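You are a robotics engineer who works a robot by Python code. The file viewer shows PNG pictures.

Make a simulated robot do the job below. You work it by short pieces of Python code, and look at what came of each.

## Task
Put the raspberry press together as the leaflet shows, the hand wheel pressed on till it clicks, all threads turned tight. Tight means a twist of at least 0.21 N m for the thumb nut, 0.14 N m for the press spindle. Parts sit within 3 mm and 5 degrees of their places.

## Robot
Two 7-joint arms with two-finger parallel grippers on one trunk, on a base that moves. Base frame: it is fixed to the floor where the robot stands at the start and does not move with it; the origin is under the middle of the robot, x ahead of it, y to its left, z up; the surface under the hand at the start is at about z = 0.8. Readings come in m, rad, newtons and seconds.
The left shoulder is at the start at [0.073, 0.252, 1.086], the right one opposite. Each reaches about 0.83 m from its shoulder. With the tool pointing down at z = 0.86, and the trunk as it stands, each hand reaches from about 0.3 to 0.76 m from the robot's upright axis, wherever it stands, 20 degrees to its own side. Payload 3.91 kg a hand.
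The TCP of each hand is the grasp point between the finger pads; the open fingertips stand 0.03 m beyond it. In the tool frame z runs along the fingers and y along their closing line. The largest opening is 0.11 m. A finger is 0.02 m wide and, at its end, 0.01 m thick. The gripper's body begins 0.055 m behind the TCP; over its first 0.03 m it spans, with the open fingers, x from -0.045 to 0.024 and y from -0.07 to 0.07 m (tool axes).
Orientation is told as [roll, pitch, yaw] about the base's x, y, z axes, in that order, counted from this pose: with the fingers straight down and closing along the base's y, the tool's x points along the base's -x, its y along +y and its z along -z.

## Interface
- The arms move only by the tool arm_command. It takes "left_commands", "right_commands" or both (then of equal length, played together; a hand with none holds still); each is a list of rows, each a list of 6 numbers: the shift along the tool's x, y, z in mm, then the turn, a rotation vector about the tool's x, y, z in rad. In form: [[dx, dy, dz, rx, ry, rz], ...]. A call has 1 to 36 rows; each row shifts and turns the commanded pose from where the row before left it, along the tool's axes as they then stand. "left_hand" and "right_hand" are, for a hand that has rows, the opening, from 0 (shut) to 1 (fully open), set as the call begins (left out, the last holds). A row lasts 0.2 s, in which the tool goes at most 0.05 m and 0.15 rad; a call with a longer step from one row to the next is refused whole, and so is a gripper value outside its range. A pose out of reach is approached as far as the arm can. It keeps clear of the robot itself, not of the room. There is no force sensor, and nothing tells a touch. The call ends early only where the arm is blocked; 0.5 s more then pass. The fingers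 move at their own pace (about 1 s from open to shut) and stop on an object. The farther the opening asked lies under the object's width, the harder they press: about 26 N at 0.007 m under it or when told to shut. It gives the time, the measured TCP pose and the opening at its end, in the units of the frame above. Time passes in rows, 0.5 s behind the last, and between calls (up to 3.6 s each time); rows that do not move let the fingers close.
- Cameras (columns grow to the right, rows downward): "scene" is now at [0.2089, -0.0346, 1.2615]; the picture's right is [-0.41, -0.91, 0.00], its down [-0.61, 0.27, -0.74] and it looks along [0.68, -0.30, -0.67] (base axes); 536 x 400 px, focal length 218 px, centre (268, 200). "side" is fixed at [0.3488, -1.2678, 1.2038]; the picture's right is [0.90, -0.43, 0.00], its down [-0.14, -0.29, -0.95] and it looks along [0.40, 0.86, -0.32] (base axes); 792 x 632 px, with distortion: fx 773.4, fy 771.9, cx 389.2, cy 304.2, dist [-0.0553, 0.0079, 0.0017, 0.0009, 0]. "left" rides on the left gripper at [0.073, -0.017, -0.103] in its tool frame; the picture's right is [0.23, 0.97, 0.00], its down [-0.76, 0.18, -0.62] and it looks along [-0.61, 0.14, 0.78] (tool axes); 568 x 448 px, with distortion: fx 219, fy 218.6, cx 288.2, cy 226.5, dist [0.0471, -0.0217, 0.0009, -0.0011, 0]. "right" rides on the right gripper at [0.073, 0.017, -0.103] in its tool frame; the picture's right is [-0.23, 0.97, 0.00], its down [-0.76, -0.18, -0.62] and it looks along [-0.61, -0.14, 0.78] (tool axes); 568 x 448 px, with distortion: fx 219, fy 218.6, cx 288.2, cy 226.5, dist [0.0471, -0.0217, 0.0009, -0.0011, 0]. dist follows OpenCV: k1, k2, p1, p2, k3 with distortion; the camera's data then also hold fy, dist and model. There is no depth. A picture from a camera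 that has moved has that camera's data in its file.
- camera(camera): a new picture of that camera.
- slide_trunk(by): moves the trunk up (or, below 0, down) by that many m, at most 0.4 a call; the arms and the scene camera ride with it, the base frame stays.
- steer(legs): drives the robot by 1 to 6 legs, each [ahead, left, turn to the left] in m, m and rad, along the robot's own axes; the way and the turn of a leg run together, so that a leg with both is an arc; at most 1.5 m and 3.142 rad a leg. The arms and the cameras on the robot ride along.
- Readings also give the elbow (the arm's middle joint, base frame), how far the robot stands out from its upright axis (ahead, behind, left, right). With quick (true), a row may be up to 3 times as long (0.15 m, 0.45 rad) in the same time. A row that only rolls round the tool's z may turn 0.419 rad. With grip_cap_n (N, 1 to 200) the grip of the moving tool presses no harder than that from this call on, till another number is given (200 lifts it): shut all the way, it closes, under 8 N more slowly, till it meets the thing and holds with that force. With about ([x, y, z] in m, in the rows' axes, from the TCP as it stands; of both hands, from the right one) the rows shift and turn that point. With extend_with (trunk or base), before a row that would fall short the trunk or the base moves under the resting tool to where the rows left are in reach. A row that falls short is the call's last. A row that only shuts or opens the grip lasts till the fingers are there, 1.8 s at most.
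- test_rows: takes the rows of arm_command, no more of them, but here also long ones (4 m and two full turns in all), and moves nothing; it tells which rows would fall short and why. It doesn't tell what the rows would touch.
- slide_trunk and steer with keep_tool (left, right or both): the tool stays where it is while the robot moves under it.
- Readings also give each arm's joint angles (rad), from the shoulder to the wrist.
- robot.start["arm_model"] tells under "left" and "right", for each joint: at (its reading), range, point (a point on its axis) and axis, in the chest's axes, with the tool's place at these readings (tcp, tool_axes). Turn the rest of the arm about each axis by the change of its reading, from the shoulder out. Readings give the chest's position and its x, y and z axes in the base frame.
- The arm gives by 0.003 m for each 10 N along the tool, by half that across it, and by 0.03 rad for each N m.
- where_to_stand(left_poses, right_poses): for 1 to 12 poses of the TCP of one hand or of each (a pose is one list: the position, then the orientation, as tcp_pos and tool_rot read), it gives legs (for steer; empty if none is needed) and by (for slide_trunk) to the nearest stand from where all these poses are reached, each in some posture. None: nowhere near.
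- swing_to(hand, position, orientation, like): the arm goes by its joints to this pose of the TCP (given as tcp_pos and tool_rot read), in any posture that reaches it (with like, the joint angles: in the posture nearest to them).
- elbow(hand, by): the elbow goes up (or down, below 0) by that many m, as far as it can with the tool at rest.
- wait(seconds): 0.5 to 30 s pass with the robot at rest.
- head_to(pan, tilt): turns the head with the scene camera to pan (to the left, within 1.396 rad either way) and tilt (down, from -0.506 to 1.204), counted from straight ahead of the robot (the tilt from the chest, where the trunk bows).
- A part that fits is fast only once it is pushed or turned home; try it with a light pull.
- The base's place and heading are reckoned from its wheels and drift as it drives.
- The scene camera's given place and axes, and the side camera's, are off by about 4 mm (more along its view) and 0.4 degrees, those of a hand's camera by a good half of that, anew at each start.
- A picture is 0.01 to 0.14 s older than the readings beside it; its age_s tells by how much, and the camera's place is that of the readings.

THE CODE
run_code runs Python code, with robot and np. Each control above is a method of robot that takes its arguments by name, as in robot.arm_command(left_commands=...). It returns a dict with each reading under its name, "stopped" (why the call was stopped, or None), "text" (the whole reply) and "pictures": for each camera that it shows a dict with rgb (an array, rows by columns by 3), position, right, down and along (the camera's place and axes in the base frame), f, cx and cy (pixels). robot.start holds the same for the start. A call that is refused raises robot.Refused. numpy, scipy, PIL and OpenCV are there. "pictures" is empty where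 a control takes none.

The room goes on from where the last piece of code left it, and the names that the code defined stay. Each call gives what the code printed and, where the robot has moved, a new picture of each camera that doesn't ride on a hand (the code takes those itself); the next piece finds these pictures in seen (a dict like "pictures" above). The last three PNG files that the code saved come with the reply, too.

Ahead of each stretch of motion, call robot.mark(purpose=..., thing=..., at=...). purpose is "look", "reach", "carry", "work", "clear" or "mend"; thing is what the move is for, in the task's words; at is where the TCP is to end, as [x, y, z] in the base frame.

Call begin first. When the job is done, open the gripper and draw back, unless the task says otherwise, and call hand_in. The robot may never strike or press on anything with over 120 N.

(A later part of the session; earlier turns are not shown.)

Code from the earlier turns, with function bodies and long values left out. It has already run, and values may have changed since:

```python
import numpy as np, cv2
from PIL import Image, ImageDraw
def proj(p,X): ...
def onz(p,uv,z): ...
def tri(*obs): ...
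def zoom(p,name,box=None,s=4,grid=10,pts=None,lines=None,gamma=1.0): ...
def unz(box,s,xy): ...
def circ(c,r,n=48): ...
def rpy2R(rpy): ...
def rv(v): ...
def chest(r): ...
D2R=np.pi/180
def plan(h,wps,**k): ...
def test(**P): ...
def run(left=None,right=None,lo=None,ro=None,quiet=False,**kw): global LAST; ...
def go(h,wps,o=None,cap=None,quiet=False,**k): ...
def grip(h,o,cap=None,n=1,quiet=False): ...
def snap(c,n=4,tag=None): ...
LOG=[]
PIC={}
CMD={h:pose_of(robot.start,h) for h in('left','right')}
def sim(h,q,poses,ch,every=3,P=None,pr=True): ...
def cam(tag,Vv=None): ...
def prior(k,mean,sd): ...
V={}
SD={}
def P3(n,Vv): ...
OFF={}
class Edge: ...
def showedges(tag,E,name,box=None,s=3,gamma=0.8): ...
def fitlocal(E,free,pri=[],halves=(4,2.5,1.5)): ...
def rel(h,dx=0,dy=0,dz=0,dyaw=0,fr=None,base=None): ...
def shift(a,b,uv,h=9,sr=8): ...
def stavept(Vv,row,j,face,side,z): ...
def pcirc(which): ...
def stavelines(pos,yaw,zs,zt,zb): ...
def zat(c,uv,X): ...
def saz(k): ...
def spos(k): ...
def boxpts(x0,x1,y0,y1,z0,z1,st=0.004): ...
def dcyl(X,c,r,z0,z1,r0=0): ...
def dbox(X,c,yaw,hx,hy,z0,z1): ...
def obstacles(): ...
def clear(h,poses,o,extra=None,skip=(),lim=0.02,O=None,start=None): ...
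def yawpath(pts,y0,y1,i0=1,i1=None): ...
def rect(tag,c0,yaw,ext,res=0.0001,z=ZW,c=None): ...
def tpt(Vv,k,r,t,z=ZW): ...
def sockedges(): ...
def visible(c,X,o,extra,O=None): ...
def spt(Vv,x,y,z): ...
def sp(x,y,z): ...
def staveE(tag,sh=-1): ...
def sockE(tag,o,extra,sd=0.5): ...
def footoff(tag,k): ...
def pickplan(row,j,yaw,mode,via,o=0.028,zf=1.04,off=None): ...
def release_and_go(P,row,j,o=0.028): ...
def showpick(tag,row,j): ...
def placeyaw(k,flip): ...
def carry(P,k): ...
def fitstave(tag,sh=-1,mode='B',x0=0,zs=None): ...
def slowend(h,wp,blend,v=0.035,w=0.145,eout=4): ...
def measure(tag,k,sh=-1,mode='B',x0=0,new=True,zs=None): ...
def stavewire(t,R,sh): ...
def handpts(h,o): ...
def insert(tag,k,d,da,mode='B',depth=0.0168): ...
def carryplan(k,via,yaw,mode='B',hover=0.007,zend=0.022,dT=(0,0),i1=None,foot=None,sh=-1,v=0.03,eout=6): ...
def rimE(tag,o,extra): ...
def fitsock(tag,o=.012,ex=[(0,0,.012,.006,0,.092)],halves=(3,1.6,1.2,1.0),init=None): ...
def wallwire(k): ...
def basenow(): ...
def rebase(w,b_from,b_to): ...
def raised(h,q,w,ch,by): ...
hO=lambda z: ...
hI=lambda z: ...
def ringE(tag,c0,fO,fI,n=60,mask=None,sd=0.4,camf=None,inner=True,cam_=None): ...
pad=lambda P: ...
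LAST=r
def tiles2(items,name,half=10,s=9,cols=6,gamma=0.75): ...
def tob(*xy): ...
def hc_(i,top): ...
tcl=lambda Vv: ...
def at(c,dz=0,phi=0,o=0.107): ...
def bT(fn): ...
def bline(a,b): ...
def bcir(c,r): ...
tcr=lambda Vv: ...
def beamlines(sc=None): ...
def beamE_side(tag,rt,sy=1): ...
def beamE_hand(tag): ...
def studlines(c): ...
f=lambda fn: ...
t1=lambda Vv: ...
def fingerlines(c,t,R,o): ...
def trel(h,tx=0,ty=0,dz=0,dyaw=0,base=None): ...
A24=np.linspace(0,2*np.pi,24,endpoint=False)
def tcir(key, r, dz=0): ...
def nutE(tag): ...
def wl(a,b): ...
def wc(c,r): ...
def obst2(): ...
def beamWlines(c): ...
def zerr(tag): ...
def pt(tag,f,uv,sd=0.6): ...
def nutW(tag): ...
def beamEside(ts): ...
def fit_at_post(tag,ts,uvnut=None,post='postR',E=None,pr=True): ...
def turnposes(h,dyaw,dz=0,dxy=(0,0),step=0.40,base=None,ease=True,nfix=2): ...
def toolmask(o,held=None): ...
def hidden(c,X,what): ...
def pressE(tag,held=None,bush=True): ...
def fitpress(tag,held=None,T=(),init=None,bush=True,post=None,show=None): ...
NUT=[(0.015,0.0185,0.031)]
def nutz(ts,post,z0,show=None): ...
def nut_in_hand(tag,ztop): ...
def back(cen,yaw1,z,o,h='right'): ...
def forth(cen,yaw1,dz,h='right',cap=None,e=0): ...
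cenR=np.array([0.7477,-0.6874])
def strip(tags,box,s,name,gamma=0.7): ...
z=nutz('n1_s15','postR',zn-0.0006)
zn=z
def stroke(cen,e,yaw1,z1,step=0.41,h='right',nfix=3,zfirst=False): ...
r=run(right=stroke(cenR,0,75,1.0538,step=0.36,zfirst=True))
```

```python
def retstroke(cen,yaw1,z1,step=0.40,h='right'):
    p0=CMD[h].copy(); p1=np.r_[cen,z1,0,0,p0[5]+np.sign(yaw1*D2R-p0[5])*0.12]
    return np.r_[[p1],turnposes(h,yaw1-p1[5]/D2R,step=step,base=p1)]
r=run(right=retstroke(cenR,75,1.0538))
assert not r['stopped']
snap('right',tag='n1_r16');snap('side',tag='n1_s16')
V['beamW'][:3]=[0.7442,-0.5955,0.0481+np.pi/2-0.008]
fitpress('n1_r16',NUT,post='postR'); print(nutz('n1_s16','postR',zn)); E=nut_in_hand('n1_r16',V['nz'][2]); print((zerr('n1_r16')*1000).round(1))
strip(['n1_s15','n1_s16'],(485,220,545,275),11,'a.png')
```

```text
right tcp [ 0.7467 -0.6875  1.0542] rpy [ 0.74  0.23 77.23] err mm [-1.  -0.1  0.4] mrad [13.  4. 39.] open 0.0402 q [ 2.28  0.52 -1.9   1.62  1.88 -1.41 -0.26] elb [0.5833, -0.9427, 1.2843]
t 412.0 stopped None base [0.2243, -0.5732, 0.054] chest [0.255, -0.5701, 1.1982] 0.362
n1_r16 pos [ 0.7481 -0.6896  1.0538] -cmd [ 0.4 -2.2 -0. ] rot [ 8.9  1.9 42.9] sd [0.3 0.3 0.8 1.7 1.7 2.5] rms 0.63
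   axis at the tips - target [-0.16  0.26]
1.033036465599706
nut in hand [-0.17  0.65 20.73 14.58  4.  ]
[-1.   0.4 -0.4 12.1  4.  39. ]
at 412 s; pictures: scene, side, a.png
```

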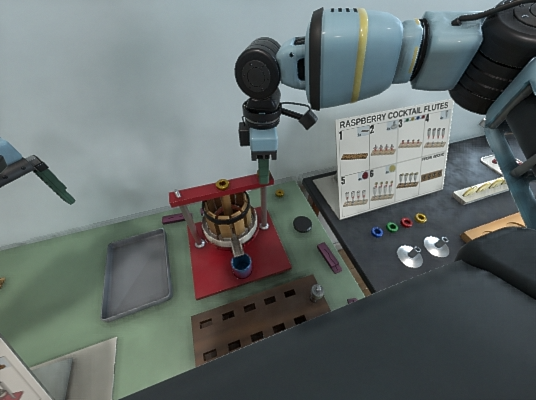

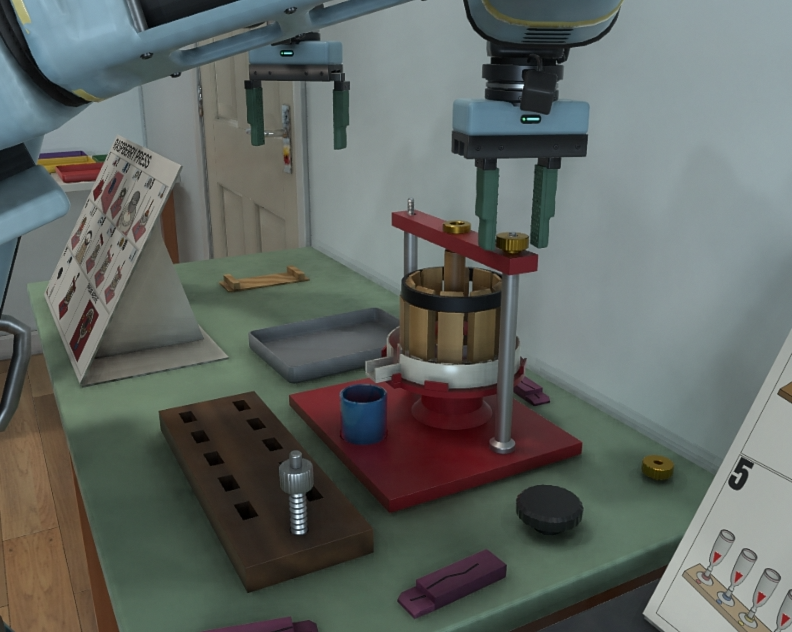

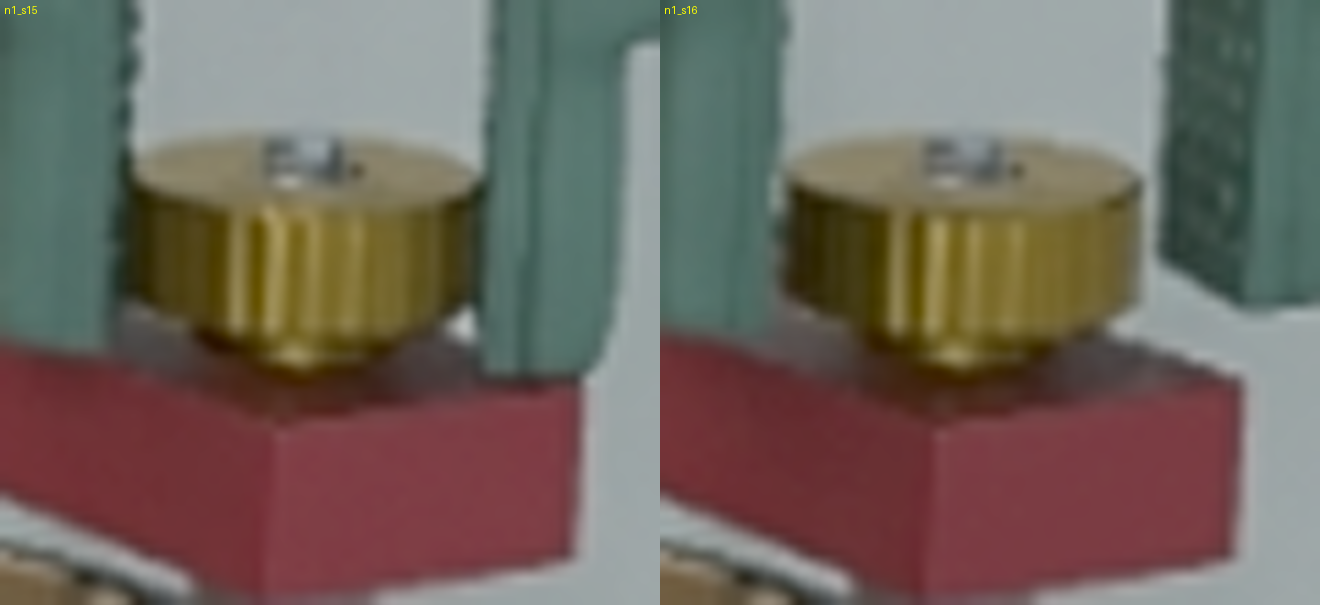

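```python
CMD['right'][3:]+=[0.0105,0.003,0.039]
p=CMD['right'].copy(); p[3:5]=0; p[2]-=0.0008; p[:2]+=[0.0003,-0.0003]
robot.mark(purpose='work',thing='thumb nut',at=[float(x) for x in p[:3]])
run(right=[p],ro=0.0,quiet=True); 
if LAST['right_opening']>0.031: grip('right',0.0,quiet=True)
snap('right',tag='n1_r17');snap('side',tag='n1_s17'); print((zerr('n1_r17')*1000).round(1),LAST['right_opening'])
r=run(right=turnposes('right',-45,step=0.2))
snap('right',tag='n1_r18');snap('side',tag='n1_s18'); print((zerr('n1_r18')*1000).round(1),LAST['right_opening'])
for t in('n1_r17','n1_r18'): fitpress(t,NUT,post='postR')
print(nutz('n1_s17','postR',zn),nutz('n1_s18','postR',zn))
strip(['n1_s17','n1_s18'],(485,220,545,275),11,'a.png'); strip(['n1_r17','n1_r18'],(258,165,320,228),10,'b.png')
```

```text
[-1.1  1.1  0.9  7.1  2.5  4.1] 0.0291
right tcp [ 0.7471 -0.6871  1.0543] rpy [ 0.17 -0.06 32.89] err mm [-0.9  0.6  1.3] mrad [ 3. -1. 11.] open 0.0288 q [ 2.3   0.5  -1.96  1.62  1.9  -1.36  0.5 ] elb [0.5813, -0.9396, 1.2986]
t 413.9 stopped None base [0.2244, -0.5732, 0.054] chest [0.2525, -0.5694, 1.2026] 0.351
[-0.2  1.6  0.3  2.9  0.7 11.8] 0.0288
n1_r17 pos [ 0.7472 -0.6891  1.053 ] -cmd [-0.8 -1.4 -0. ] rot [3.9 1.4 9.1] sd [0.3 0.3 0.8 1.7 1.7 2.5] rms 0.61
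   axis at the tips - target [-0.98  0.76]
n1_r18 pos [ 0.7484 -0.6896  1.0541] -cmd [ 0.4 -1.9  1.1] rot [ 3.4  3.  21.4] sd [0.3 0.2 0.3 1.6 1.9 2.5] rms 0.72
   axis at the tips - target [0.28 0.29]
1.0329882855020613 1.0330235008233624
at 414 s; pictures: scene, side, a.png, b.png
```

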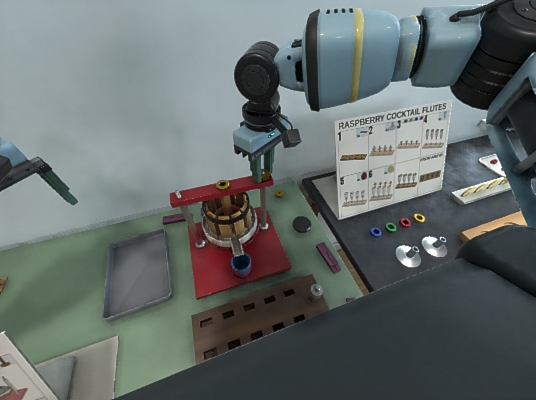

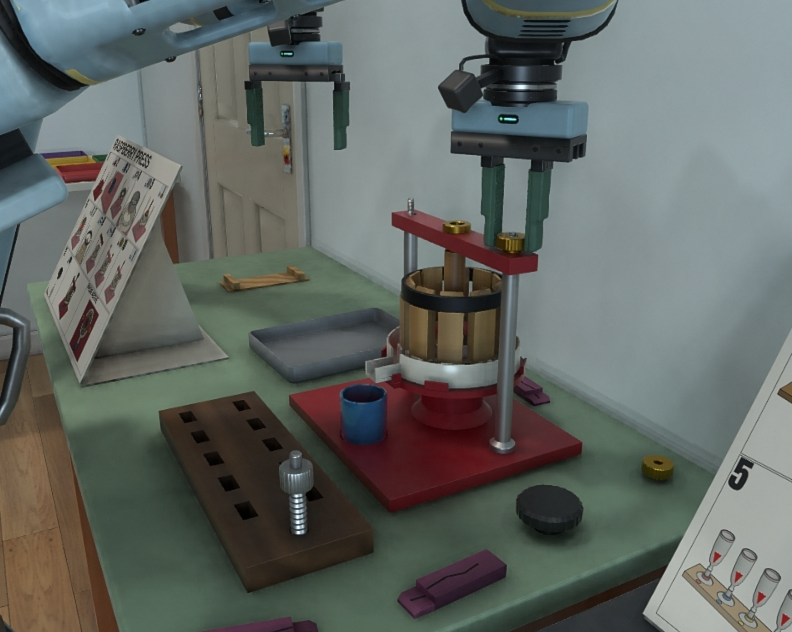

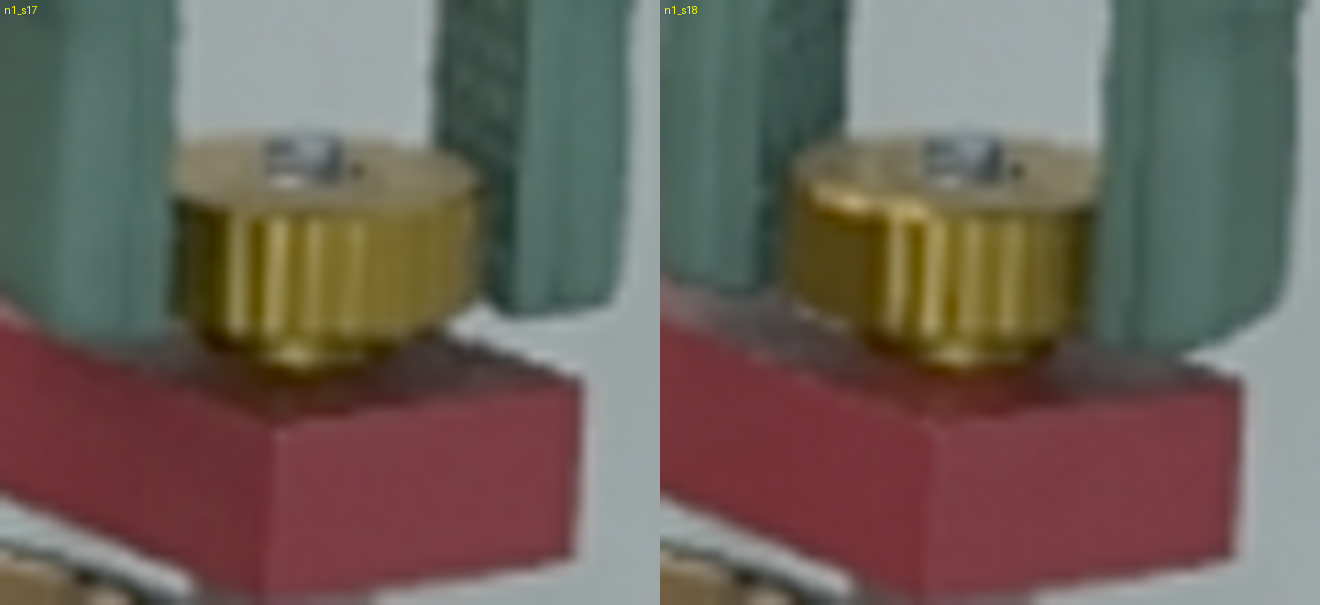

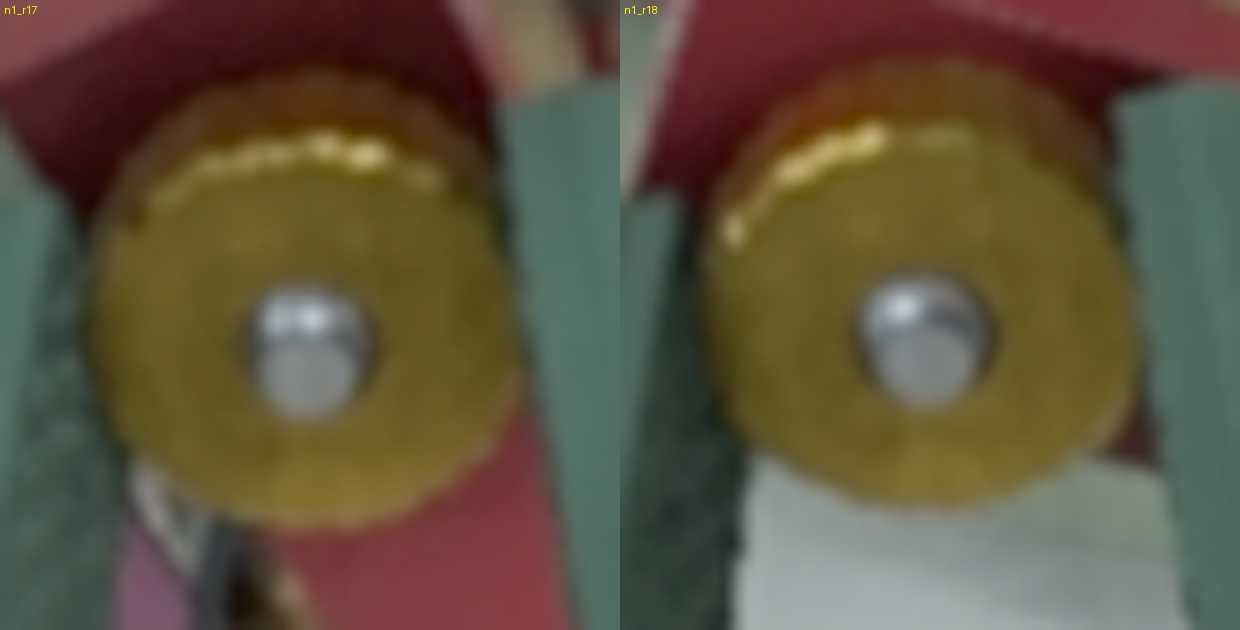

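```python
robot.mark(purpose='clear',thing='thumb nut',at=[float(x) for x in rel('right',0,0,0.025)[:3]])
grip('right',0.046,quiet=True)
snap('right',tag='n1_r19'); print((zerr('n1_r19')*1000).round(1)); fitpress('n1_r19',NUT,post='postR')
print([ (uv,shift(PIC['n1_r18']['rgb'],PIC['n1_r19']['rgb'],uv)[0].round(2).tolist()) for uv in[(150,60),(200,40),(420,60),(400,130),(160,150),(300,40)]])
zoom(PIC['n1_r19'],'a.png',None,2,50)
# wall and the other leaflet from the side and hand pictures
cs=cam('bk_side'); ch_=cam('n1_r5')
for uv in[(411,10),(415,90),(421,160)]: print('table back',onz(ch_,uv,0.7987).round(4))
print('nut2',tri((cam('n1_r2'),unz((80,0),4,(1266,241))),(cs,unz((500,435),6,(949,163))),(ch_,unz((60,0),2.5,(812,343)))))
def seg_d(X,a,b):
    a=np.array(a);b=np.array(b);t=np.clip((X-a)@(b-a)/((b-a)@(b-a)),0,1); return np.linalg.norm(X-a-t[:,None]*(b-a),axis=1)
def obst3():
    O=obst2(); O['wall']=lambda X:(0.9215-0.0595*(X[:,1]+0.78))-X[:,0]
    O['leaf2']=lambda X:seg_d(X,[0.71,-0.93,0.8],[0.87,-0.93,1.064]); O['table']=lambda X:X[:,2]-0.7987
    O['wheel']=lambda X:np.hypot(np.maximum(0,np.linalg.norm(X[:,:2]-[0.722,-0.8035],axis=1)-0.031),np.maximum(0,X[:,2]-0.824))
    O['nutR']=lambda X:np.hypot(np.maximum(0,np.linalg.norm(X[:,:2]-[0.7483,-0.6895],axis=1)-0.0148),np.maximum(0,X[:,2]-1.033))
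    return O
rs=np.random.RandomState(0).randn(400,3); rs/=np.linalg.norm(rs,axis=1)[:,None]
WRIST={'wrist':np.r_[rs*0.072+[0,0,-0.19],np.concatenate([circ([0,0,z],0.047,16) for z in(-.11,-.13,-.15)])]}
def leanpose(N,zc,yaw,lean,along):
    R=rpy2R([0,-lean*D2R,yaw*D2R]); p=np.r_[N[:2],zc]-R[:,2]*along; return np.r_[p,0,-lean*D2R,yaw*D2R]
OFF['right']=np.array([0.0005,-0.003,0.0,0,0,0.0056])
g2=leanpose([0.8712,-0.780],0.8085,30,20,0.0253)-OFF['right']; h2=leanpose([0.8712,-0.780],0.8085,30,20,0.0253+0.032)-OFF['right']
up=rel('right',0,0,0.03); w2=leanpose([0.8712,-0.780],0.8085,30,20,0.27)-OFF['right']; w2[4]=-10*D2R; w2[0]+=0.02; w2[1]+=0.025; w3=leanpose([0.8712,-0.780],0.8085,30,20,0.13)-OFF['right']
P=plan('right',[up,w2,w3,h2],v=0.04,blend=[0.018,0.05,0.03]); print(len(P)); q=sim('right',LAST['right_joint angles'],np.r_[P,[g2]],chest(LAST),every=2)
clear('right',np.r_[P,[g2]],0.046,extra=WRIST,O=obst3(),lim=0.045); test(right=np.r_[P,[g2]])
```

```text
[-0.   0.9 -0.9  3.1  2.   0.7]
n1_r19 pos [ 0.7495 -0.69    1.0527] -cmd [ 1.5 -2.3 -0.3] rot [4.  2.6 8.5] sd [0.3 0.2 0.3 1.5 1.6 2. ] rms 0.5
   axis at the tips - target [ 1.3  -0.08]
[((150, 60), [-0.01, 3.5]), ((200, 40), [-0.91, 3.46]), ((420, 60), [0.53, -3.44]), ((400, 130), [1.64, -2.27]), ((160, 150), [2.07, 4.92]), ((300, 40), [0.5, -0.01])]
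table back [ 0.9291 -0.6504  0.7987]
table back [ 0.9239 -0.7388  0.7987]
table back [ 0.9221 -0.8514  0.7987]
nut2 (array([ 0.8711, -0.7795,  0.8117]), [array([-0.1,  0.4]), array([-0.5,  0.1]), array([ 0.6, -0.2])])
11
  1 [ 0.76  -0.709  1.079] 32 q [ 2.34  0.56 -1.95  1.61  1.9  -1.39  0.46] elb [ 0.57  -0.957  1.306] err 0.0 clear 0.51
  3 [ 0.796 -0.772  1.065] 30 q [ 2.31  0.7  -1.97  1.58  1.82 -1.3   0.34] elb [ 0.553 -0.998  1.288] err 0.0 clear 0.572
  5 [ 0.82  -0.799  1.005] 30 q [ 2.2   0.77 -2.01  1.58  1.7  -1.1   0.31] elb [ 0.549 -1.017  1.255] err 0.0 clear 0.58
  7 [ 0.833 -0.798  0.933] 30 q [ 2.07  0.76 -2.05  1.55  1.57 -0.88  0.34] elb [ 0.556 -1.015  1.219] err 0.0 clear 0.58
  9 [ 0.851 -0.788  0.871] 30 q [ 1.93  0.67 -2.05  1.39  1.55 -0.77  0.31] elb [ 0.574 -0.989  1.185] err 0.0 clear 0.58
  11 [ 0.863 -0.781  0.832] 30 q [ 1.84  0.59 -2.05  1.26  1.57 -0.72  0.26] elb [ 0.583 -0.967  1.159] err 0.0 clear 0.58
  min clear 0.482 max err 0.0
  clearances mm(row): tips-table 2(11), tips-nutR 7(1), tips-postR 9(1), tips-beam 10(0), body-wall 19(11), fing-nutR 21(0), fing-postR 25(0), tips-wall 26(11), fing-table 26(11), fing-wall 29(11), fing-beam 36(0), wrist-beam 44(11), wrist-leaf2 44(11), wrist-wall 44(11)
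right 12 every row is in reach
at 415 s; pictures: scene, side, a.png
```

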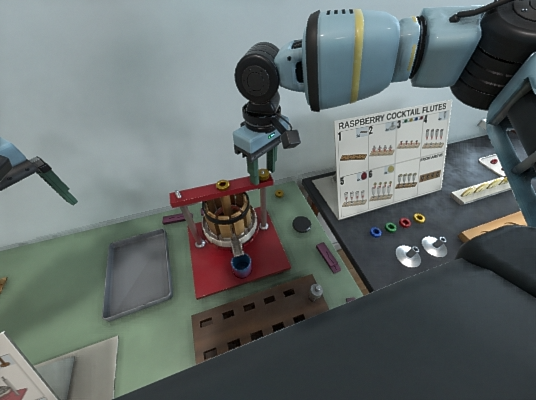

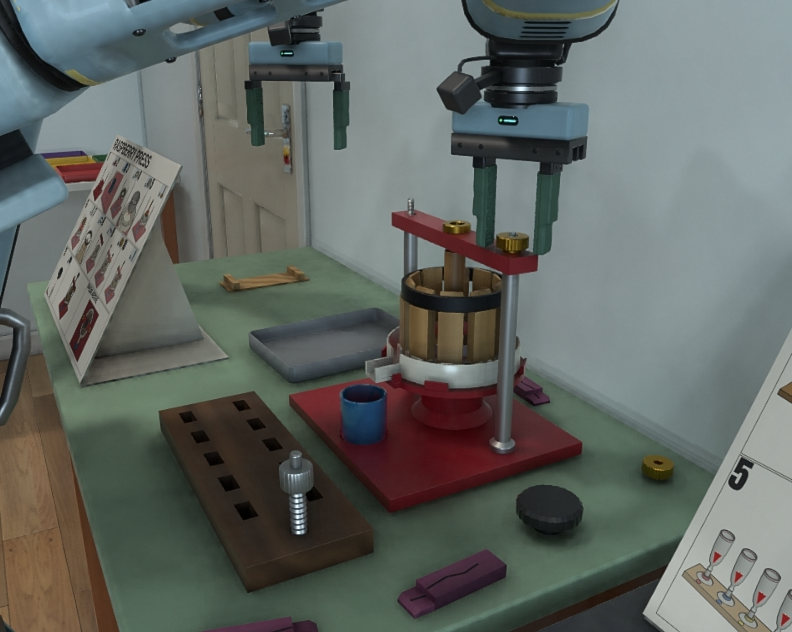

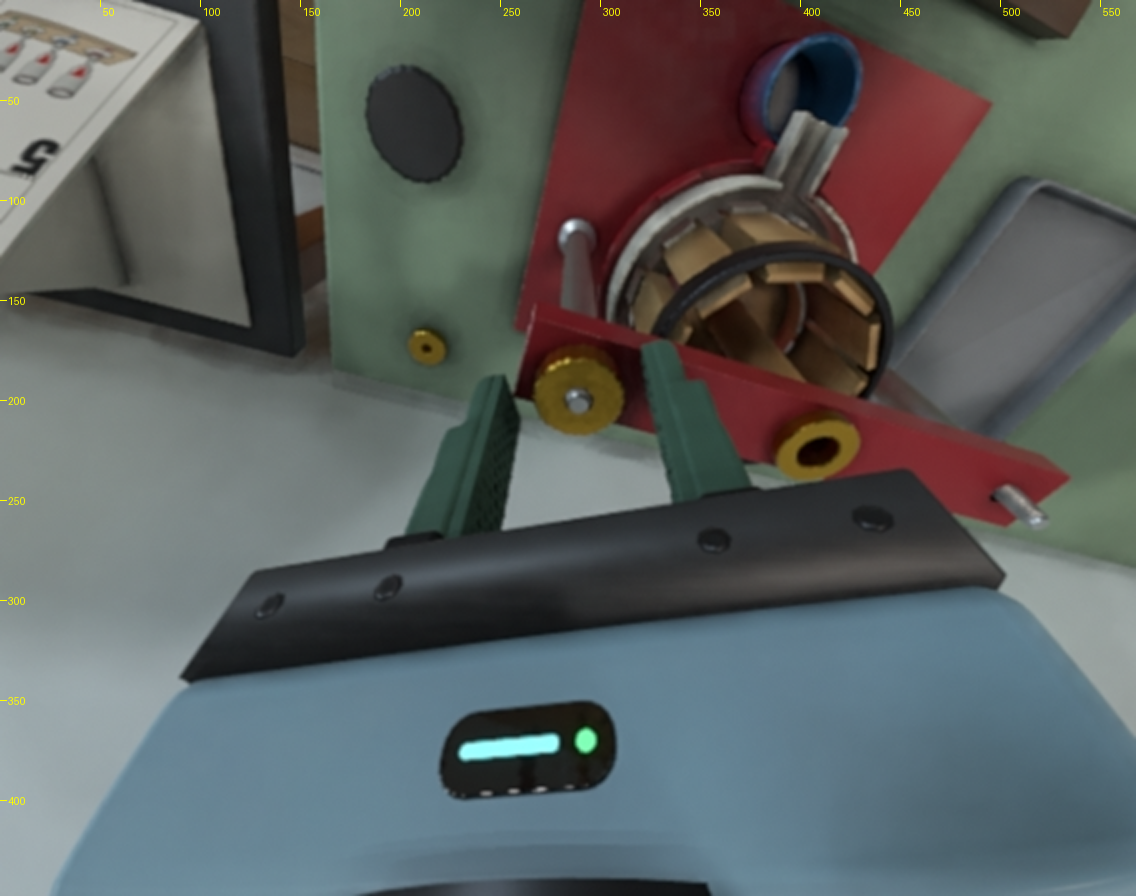

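```python
OFF['right']=np.array([0.001,-0.003,-0.0003,0,0,0.0056]); N2=[0.8712,-0.7797]
g2=leanpose(N2,0.8085,30,20,0.0253)-OFF['right']; h2=leanpose(N2,0.8085,30,20,0.0253+0.032)-OFF['right']
up=rel('right',0,0,0.04)
P=plan('right',[up,w2,w3,h2],v=0.038,blend=[0.02,0.05,0.03]); clear('right',P,0.046,extra=WRIST,O=obst3(),lim=0.03)
robot.mark(purpose='reach',thing='thumb nut',at=[float(x) for x in h2[:3]])
r=run(right=P)
snap('right',tag='n2_r0');snap('side',tag='n2_s0'); V['n_n2_r0']=np.zeros(6)
c=cam('n2_r0'); X=np.r_[N2,0.8125]
print((zerr('n2_r0')*1000).round(1))
zoom(PIC['n2_r0'],'a.png',(235,130,345,240),8,10,gamma=0.6,lines=[proj(c,circ(X,0.0146)),proj(c,circ(X,0.004))])
zoom(PIC['n2_s0'],'b.png',(600,390,720,500),8,10,gamma=0.7,lines=fingerlines(cam('n2_s0'),*c['tool'],0.046))
```

```text
clearances mm(row): tips-nutR 7(0), tips-beam 9(0), tips-postR 15(1), fing-nutR 21(0), fing-postR 24(0), body-wall 29(11)
right tcp [ 0.8526 -0.7874  0.8623] rpy [ -0.29 -19.88  30.02] err mm [-0.6 -0.9 -0.3] mrad [-5.  2.  6.] open 0.0456 q [ 1.92  0.65 -2.05  1.38  1.55 -0.76  0.3 ] elb [0.579, -0.9844, 1.1802]
t 417.6 stopped None base [0.2243, -0.5732, 0.054] chest [0.2546, -0.5694, 1.2014] 0.358
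[-0.5 -0.9 -1.6 -4.2  2.6  5.7]
at 418 s; pictures: scene, side, a.png, b.png
```

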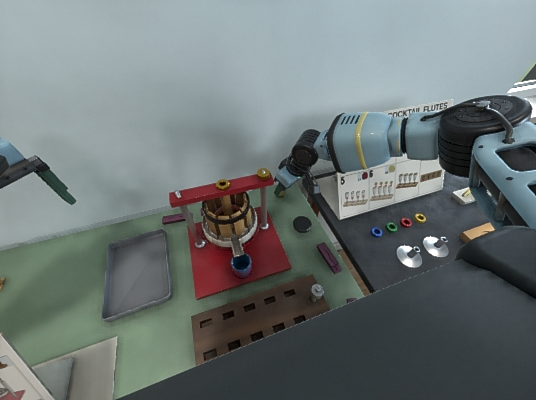

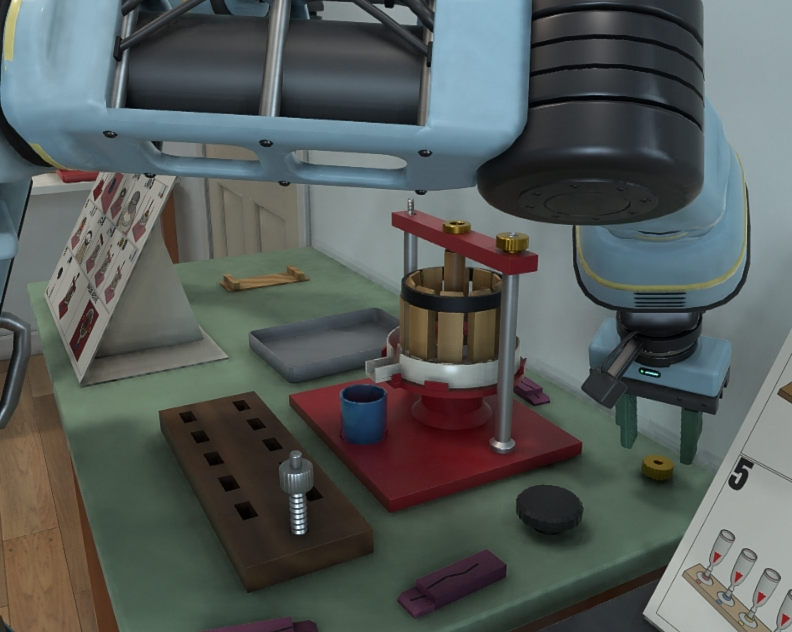

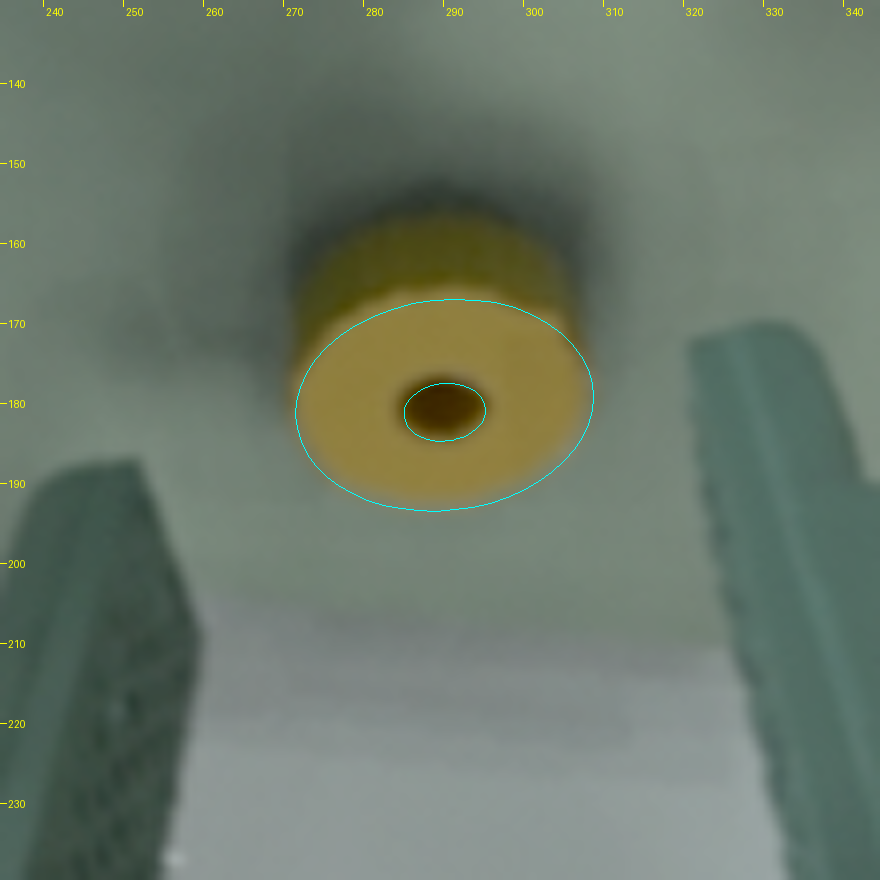

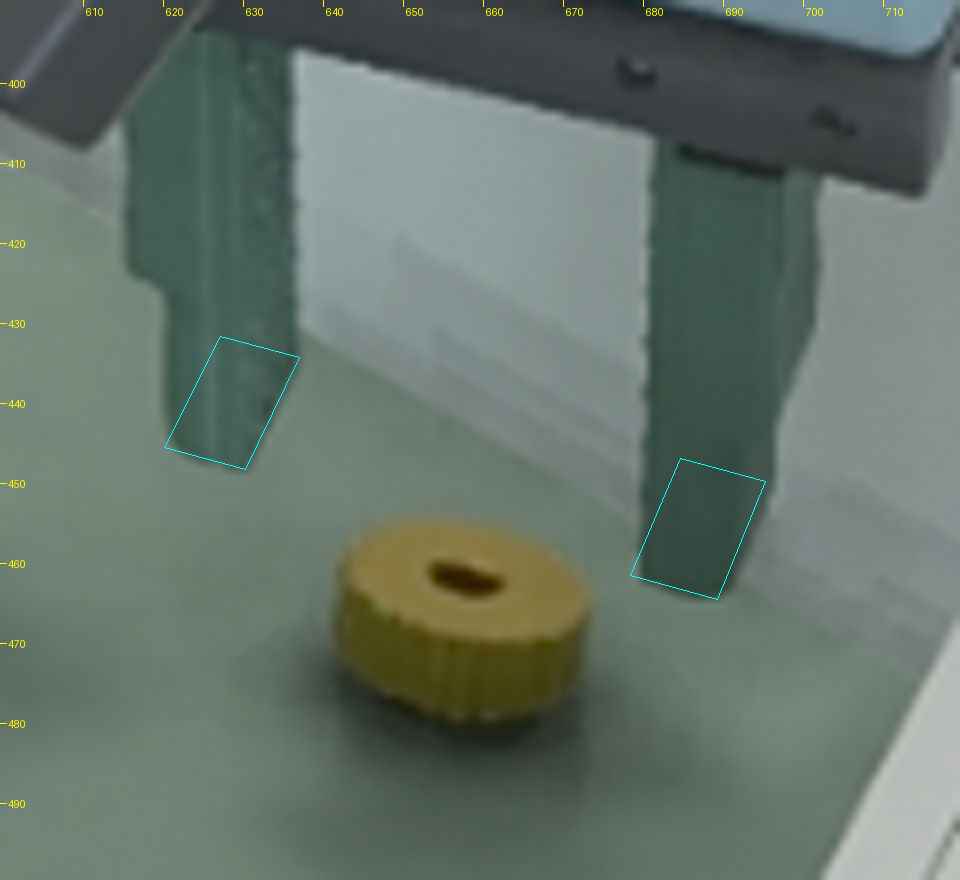

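```python
t,R=c['tool']; print('nut in tool',(R.T@(np.r_[N2,0.8085]-t)*1000).round(1))
g2b=g2.copy(); g2b[2]+=0.0011; g2b[3]=0.002
robot.mark(purpose='reach',thing='thumb nut',at=[float(x) for x in g2b[:3]])
r=go('right',[g2b],o=0.04,v=0.016)
assert not r['stopped']
grip('right',0.0)
snap('right',tag='n2_r1');snap('side',tag='n2_s1'); V['n_n2_r1']=np.zeros(6)
c=cam('n2_r1'); print((zerr('n2_r1')*1000).round(1))
zoom(PIC['n2_r1'],'a.png',(235,150,345,260),8,10,gamma=0.6,lines=[proj(c,circ(X,0.0146)),proj(c,circ(X,0.004))])
zoom(PIC['n2_s1'],'b.png',(600,410,720,520),8,10,gamma=0.7,lines=fingerlines(cam('n2_s1'),*c['tool'],0.0288))
```

```text
nut in tool [-1.8  0.7 56.5]
right tcp [ 0.8623 -0.7819  0.832 ] rpy [  0.34 -20.23  29.79] err mm [-0.4 -0.9 -1.7] mrad [ 4. -4.  2.] open 0.0396 q [ 1.86  0.59 -2.06  1.27  1.58 -0.71  0.26] elb [0.5856, -0.9679, 1.1607]
t 418.7 stopped None base [0.2243, -0.5732, 0.054] chest [0.2545, -0.5694, 1.2017] 0.357
right tcp [ 0.8624 -0.7818  0.8323] rpy [  0.34 -20.23  29.79] err mm [-0.3 -0.8 -1.4] mrad [ 4. -4.  2.] open 0.0289 q [ 1.86  0.6  -2.06  1.27  1.58 -0.71  0.26] elb [0.5856, -0.9679, 1.1607]
t 419.2 stopped None base [0.2243, -0.5732, 0.054] chest [0.2545, -0.5694, 1.2017] 0.357
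[ 0.6  0.1 -2.2  2.8 -3.3  1.8]
at 419 s; pictures: scene, side, a.png, b.png
```

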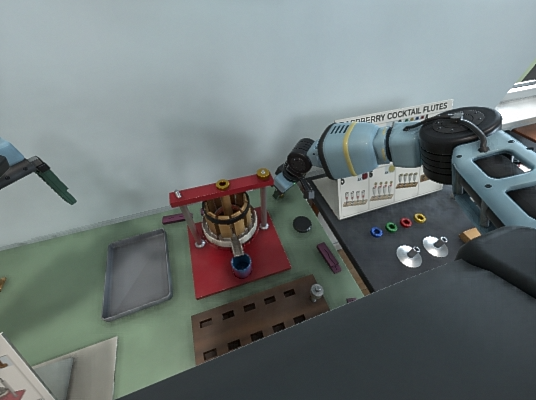

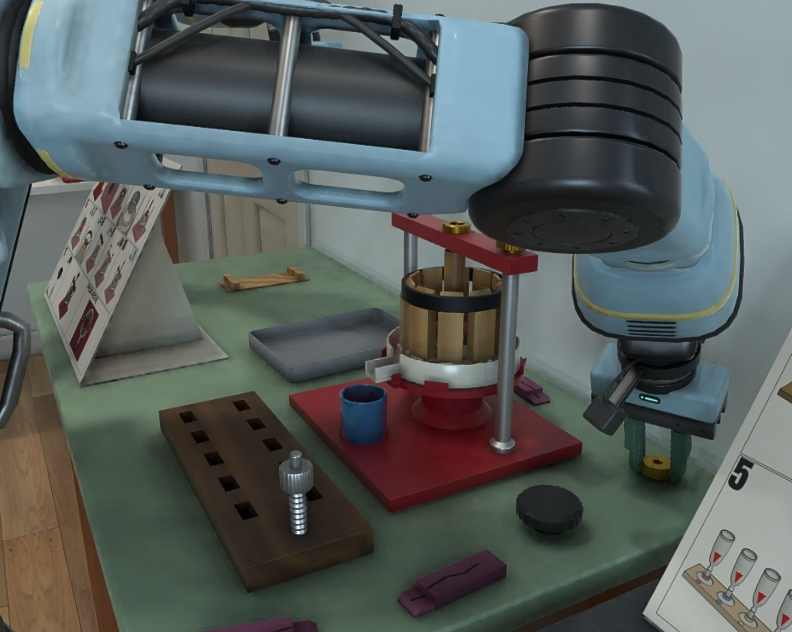

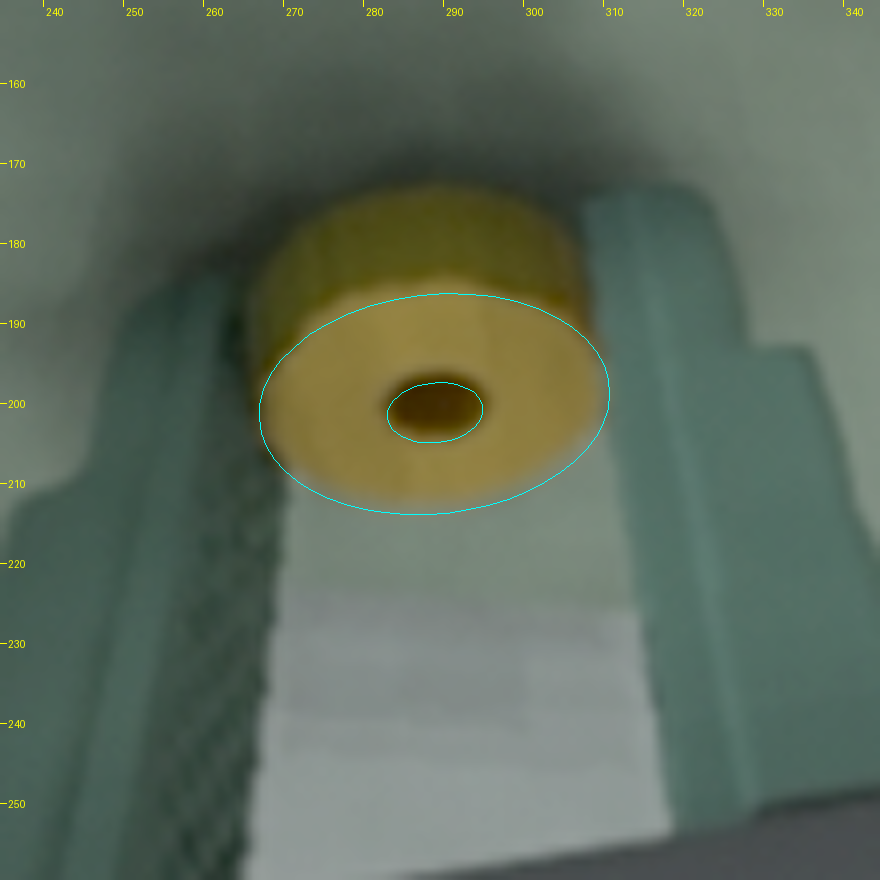

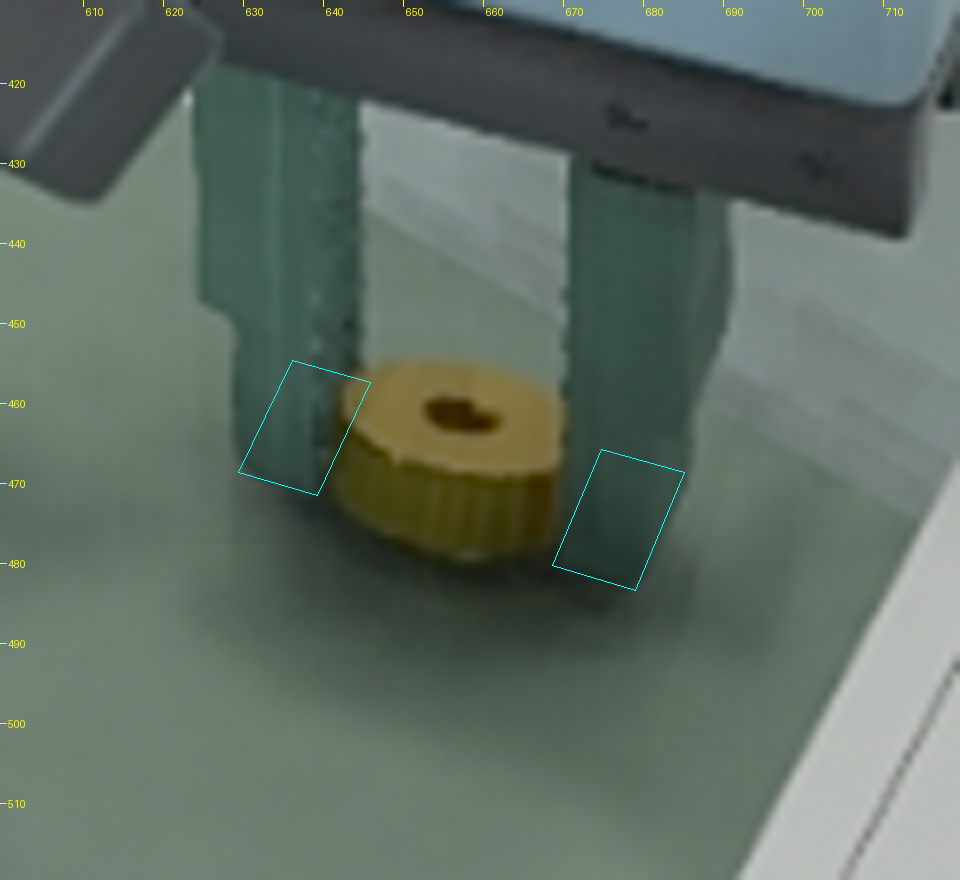

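```python
t,R=c['tool']; x0=R.T@(X-t); print(x0)
V['nT2']=np.r_[x0,0,20*D2R]   # top centre in the tool, roll and pitch of its axis against the tool's z
def nax(Vv): return rv([Vv['nT2'][3],0,0])@rv([0,Vv['nT2'][4],0])
print(R@nax(V)[:,2])
def ncir(r,dz=0): return lambda Vv,t:Vv['nT2'][:3]+np.c_[r*np.cos(t),r*np.sin(t),0*np.asarray(t)+dz]@nax(Vv).T
def nutE2(tag): return [Edge(tag,ncir(0.0041),A24,camf=tcr),Edge(tag,ncir(0.0144),np.linspace(2.2,4.1,12),camf=tcr),Edge(tag,ncir(0.0142),np.linspace(-.8,.8,10),camf=tcr),Edge(tag,ncir(0.0146,0.011),np.linspace(-.8,.8,8),camf=tcr)]
E=nutE2('n2_r1'); pn=prior('nT2',V['nT2'].copy(),[.003,.001,.0008,.005,.03])
fitlocal(E,['nT2'],[pn],halves=(3,2,1.5)); print((V['nT2']*1000).round(2),(SD['nT2']*1000).round(2),V['nT2'][4]/D2R)
showedges('n2_r1',E,'a.png',(255,165,325,230),12)
def toolfornut(top,yaw,lean):
    R=rpy2R([0,-lean,yaw*D2R]); return np.r_[np.array(top)-R@V['nT2'][:3],0,-lean,yaw*D2R]
offL=np.array([0.0,-0.003,-0.0005,0,0,0.0056])
hv=toolfornut([0.739,-0.5008,1.0506+0.005],40,20*D2R)-offL
w1=CMD['right'].copy(); w1[:3]-=rpy2R(w1[3:])[:,2]*0.11; w1[3]=0
w2=np.array([0.812,-0.77,1.10,0,-20*D2R,30*D2R]); w3=hv.copy(); w3[2]+=0.03
P=plan('right',[w1,w2,w3,hv],v=0.042,blend=[0.04,0.06,0.025]); print(len(P)); q=sim('right',LAST['right_joint angles'],P,chest(LAST),every=3)
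ex=dict(WRIST); ex['nut']=np.r_[ncir(0.0146,0.011)(V,A24),ncir(0.009,0.015)(V,A24)]
clear('right',P,0.029,extra=ex,O=obst3(),lim=0.04); test(right=P)
```

```text
[-0.0015  0.0001  0.0208]
[ 0.0006  0.0056 -1.    ]
n [24, 12, 10, 8] rms [0.23, 0.37, 0.74, 0.7]
[ -0.95   0.23  21.32   0.17 351.51] [ 0.43  0.24  0.72  4.93 15.35] 20.139777420749844
16
  2 [ 0.837 -0.795  0.917] 30 q [ 2.06  0.74 -2.07  1.53  1.56 -0.83  0.35] elb [ 0.562 -1.01   1.214] err 0.0 clear 0.579
  5 [ 0.82  -0.783  1.031] 30 q [ 2.27  0.79 -2.01  1.66  1.66 -1.03  0.38] elb [ 0.543 -1.023  1.267] err 0.0 clear 0.579
  8 [ 0.794 -0.709  1.101] 32 q [ 2.38  0.66 -1.94  1.71  1.74 -1.14  0.5 ] elb [ 0.553 -0.989  1.307] err 0.0 clear 0.533
  11 [ 0.76  -0.596  1.104] 36 q [ 2.38  0.42 -1.89  1.7   1.75 -1.12  0.67] elb [ 0.582 -0.913  1.323] err 0.0 clear 0.436
  14 [ 0.733 -0.503  1.086] 40 q [ 2.34  0.19 -1.87  1.61  1.73 -1.09  0.77] elb [ 0.597 -0.836  1.32 ] err 0.0 clear 0.35
  15 [ 0.733 -0.503  1.076] 40 q [ 2.33  0.18 -1.89  1.62  1.71 -1.07  0.78] elb [ 0.599 -0.835  1.315] err 0.0 clear 0.344
  min clear 0.344 max err 0.0
  clearances mm(row): nut-table 4(0), nut-postL 6(15), tips-table 7(0), tips-postL 14(15), body-wall 20(0), nut-beam 23(15), tips-beam 26(15), tips-wall 31(0), fing-table 31(0), fing-wall 34(0), fing-postL 36(15), nut-wall 38(0)
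right 16 every row is in reach
at 419 s; pictures: scene, side, a.png
```

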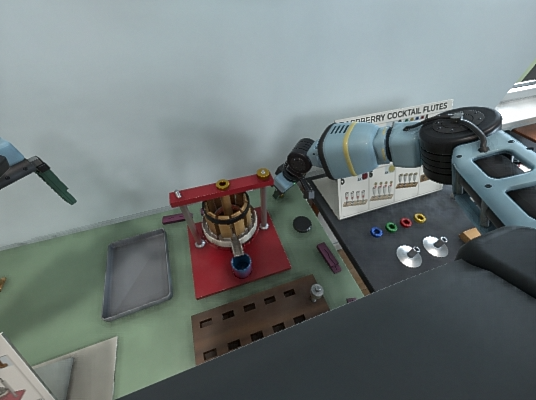

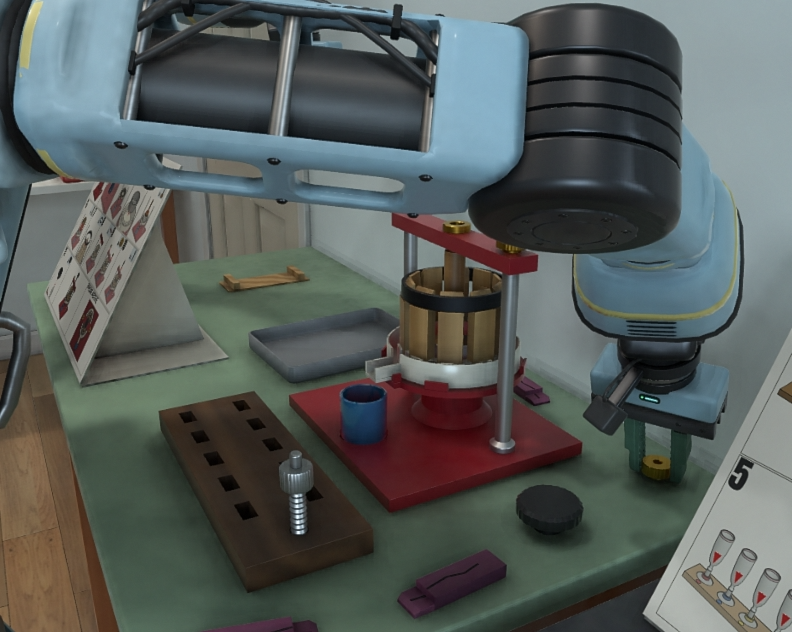

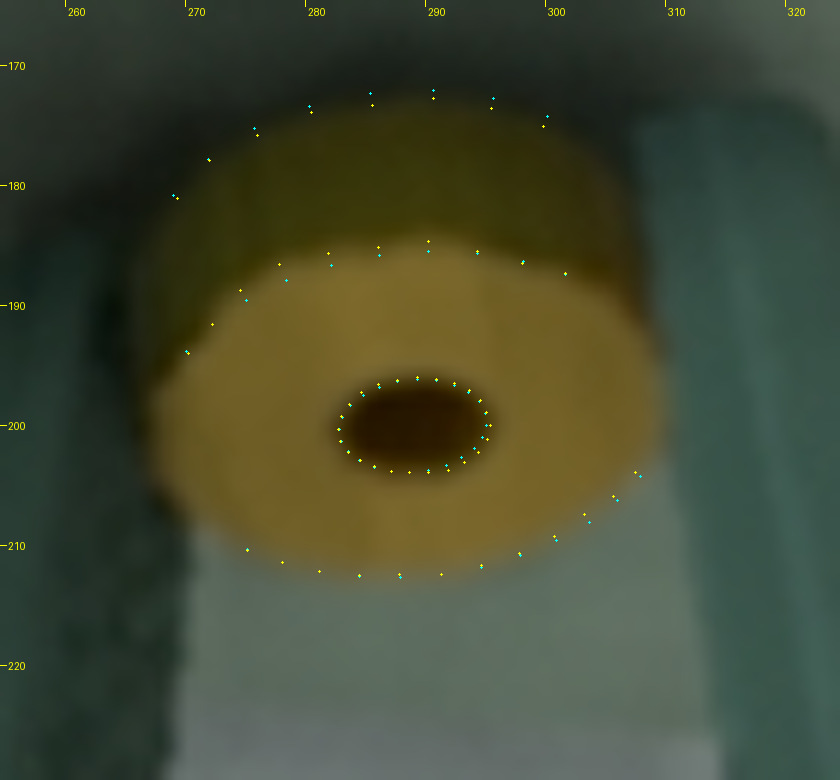

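```python
robot.mark(purpose='carry',thing='thumb nut',at=[float(x) for x in hv[:3]])
r=run(right=P)
snap('right',tag='n2_r2');snap('side',tag='n2_s2'); V['n_n2_r2']=np.zeros(6)
c=cam('n2_r2'); print((zerr('n2_r2')*1000).round(1)); pL=P3('postL',V)
zoom(PIC['n2_r2'],'a.png',(235,130,345,240),8,10,gamma=0.6,lines=[proj(c,circ(pL,0.003)),proj(c,circ(np.r_[pL[:2],1.0178],0.004))]+beamWlines(c))
zoom(PIC['n2_s2'],'b.png',(375,160,455,240),11,10,gamma=0.7)
zoom(PIC['n2_r2'],'c.png',None,2,50,lines=beamWlines(c))
```

```text
right tcp [ 0.7344 -0.5029  1.0773] rpy [  0.11 -20.17  39.76] err mm [1.5 0.3 1.5] mrad [ 2. -3.  1.] open 0.0289 q [ 2.31  0.19 -1.87  1.61  1.7  -1.09  0.78] elb [0.5985, -0.8376, 1.3123]
t 422.8 stopped None base [0.2243, -0.5732, 0.054] chest [0.2538, -0.5705, 1.2024] 0.353
[ 0.8  0.4  0.1  2.1 -1.7  1.7]
at 423 s; pictures: scene, side, a.png, b.png, c.png
```

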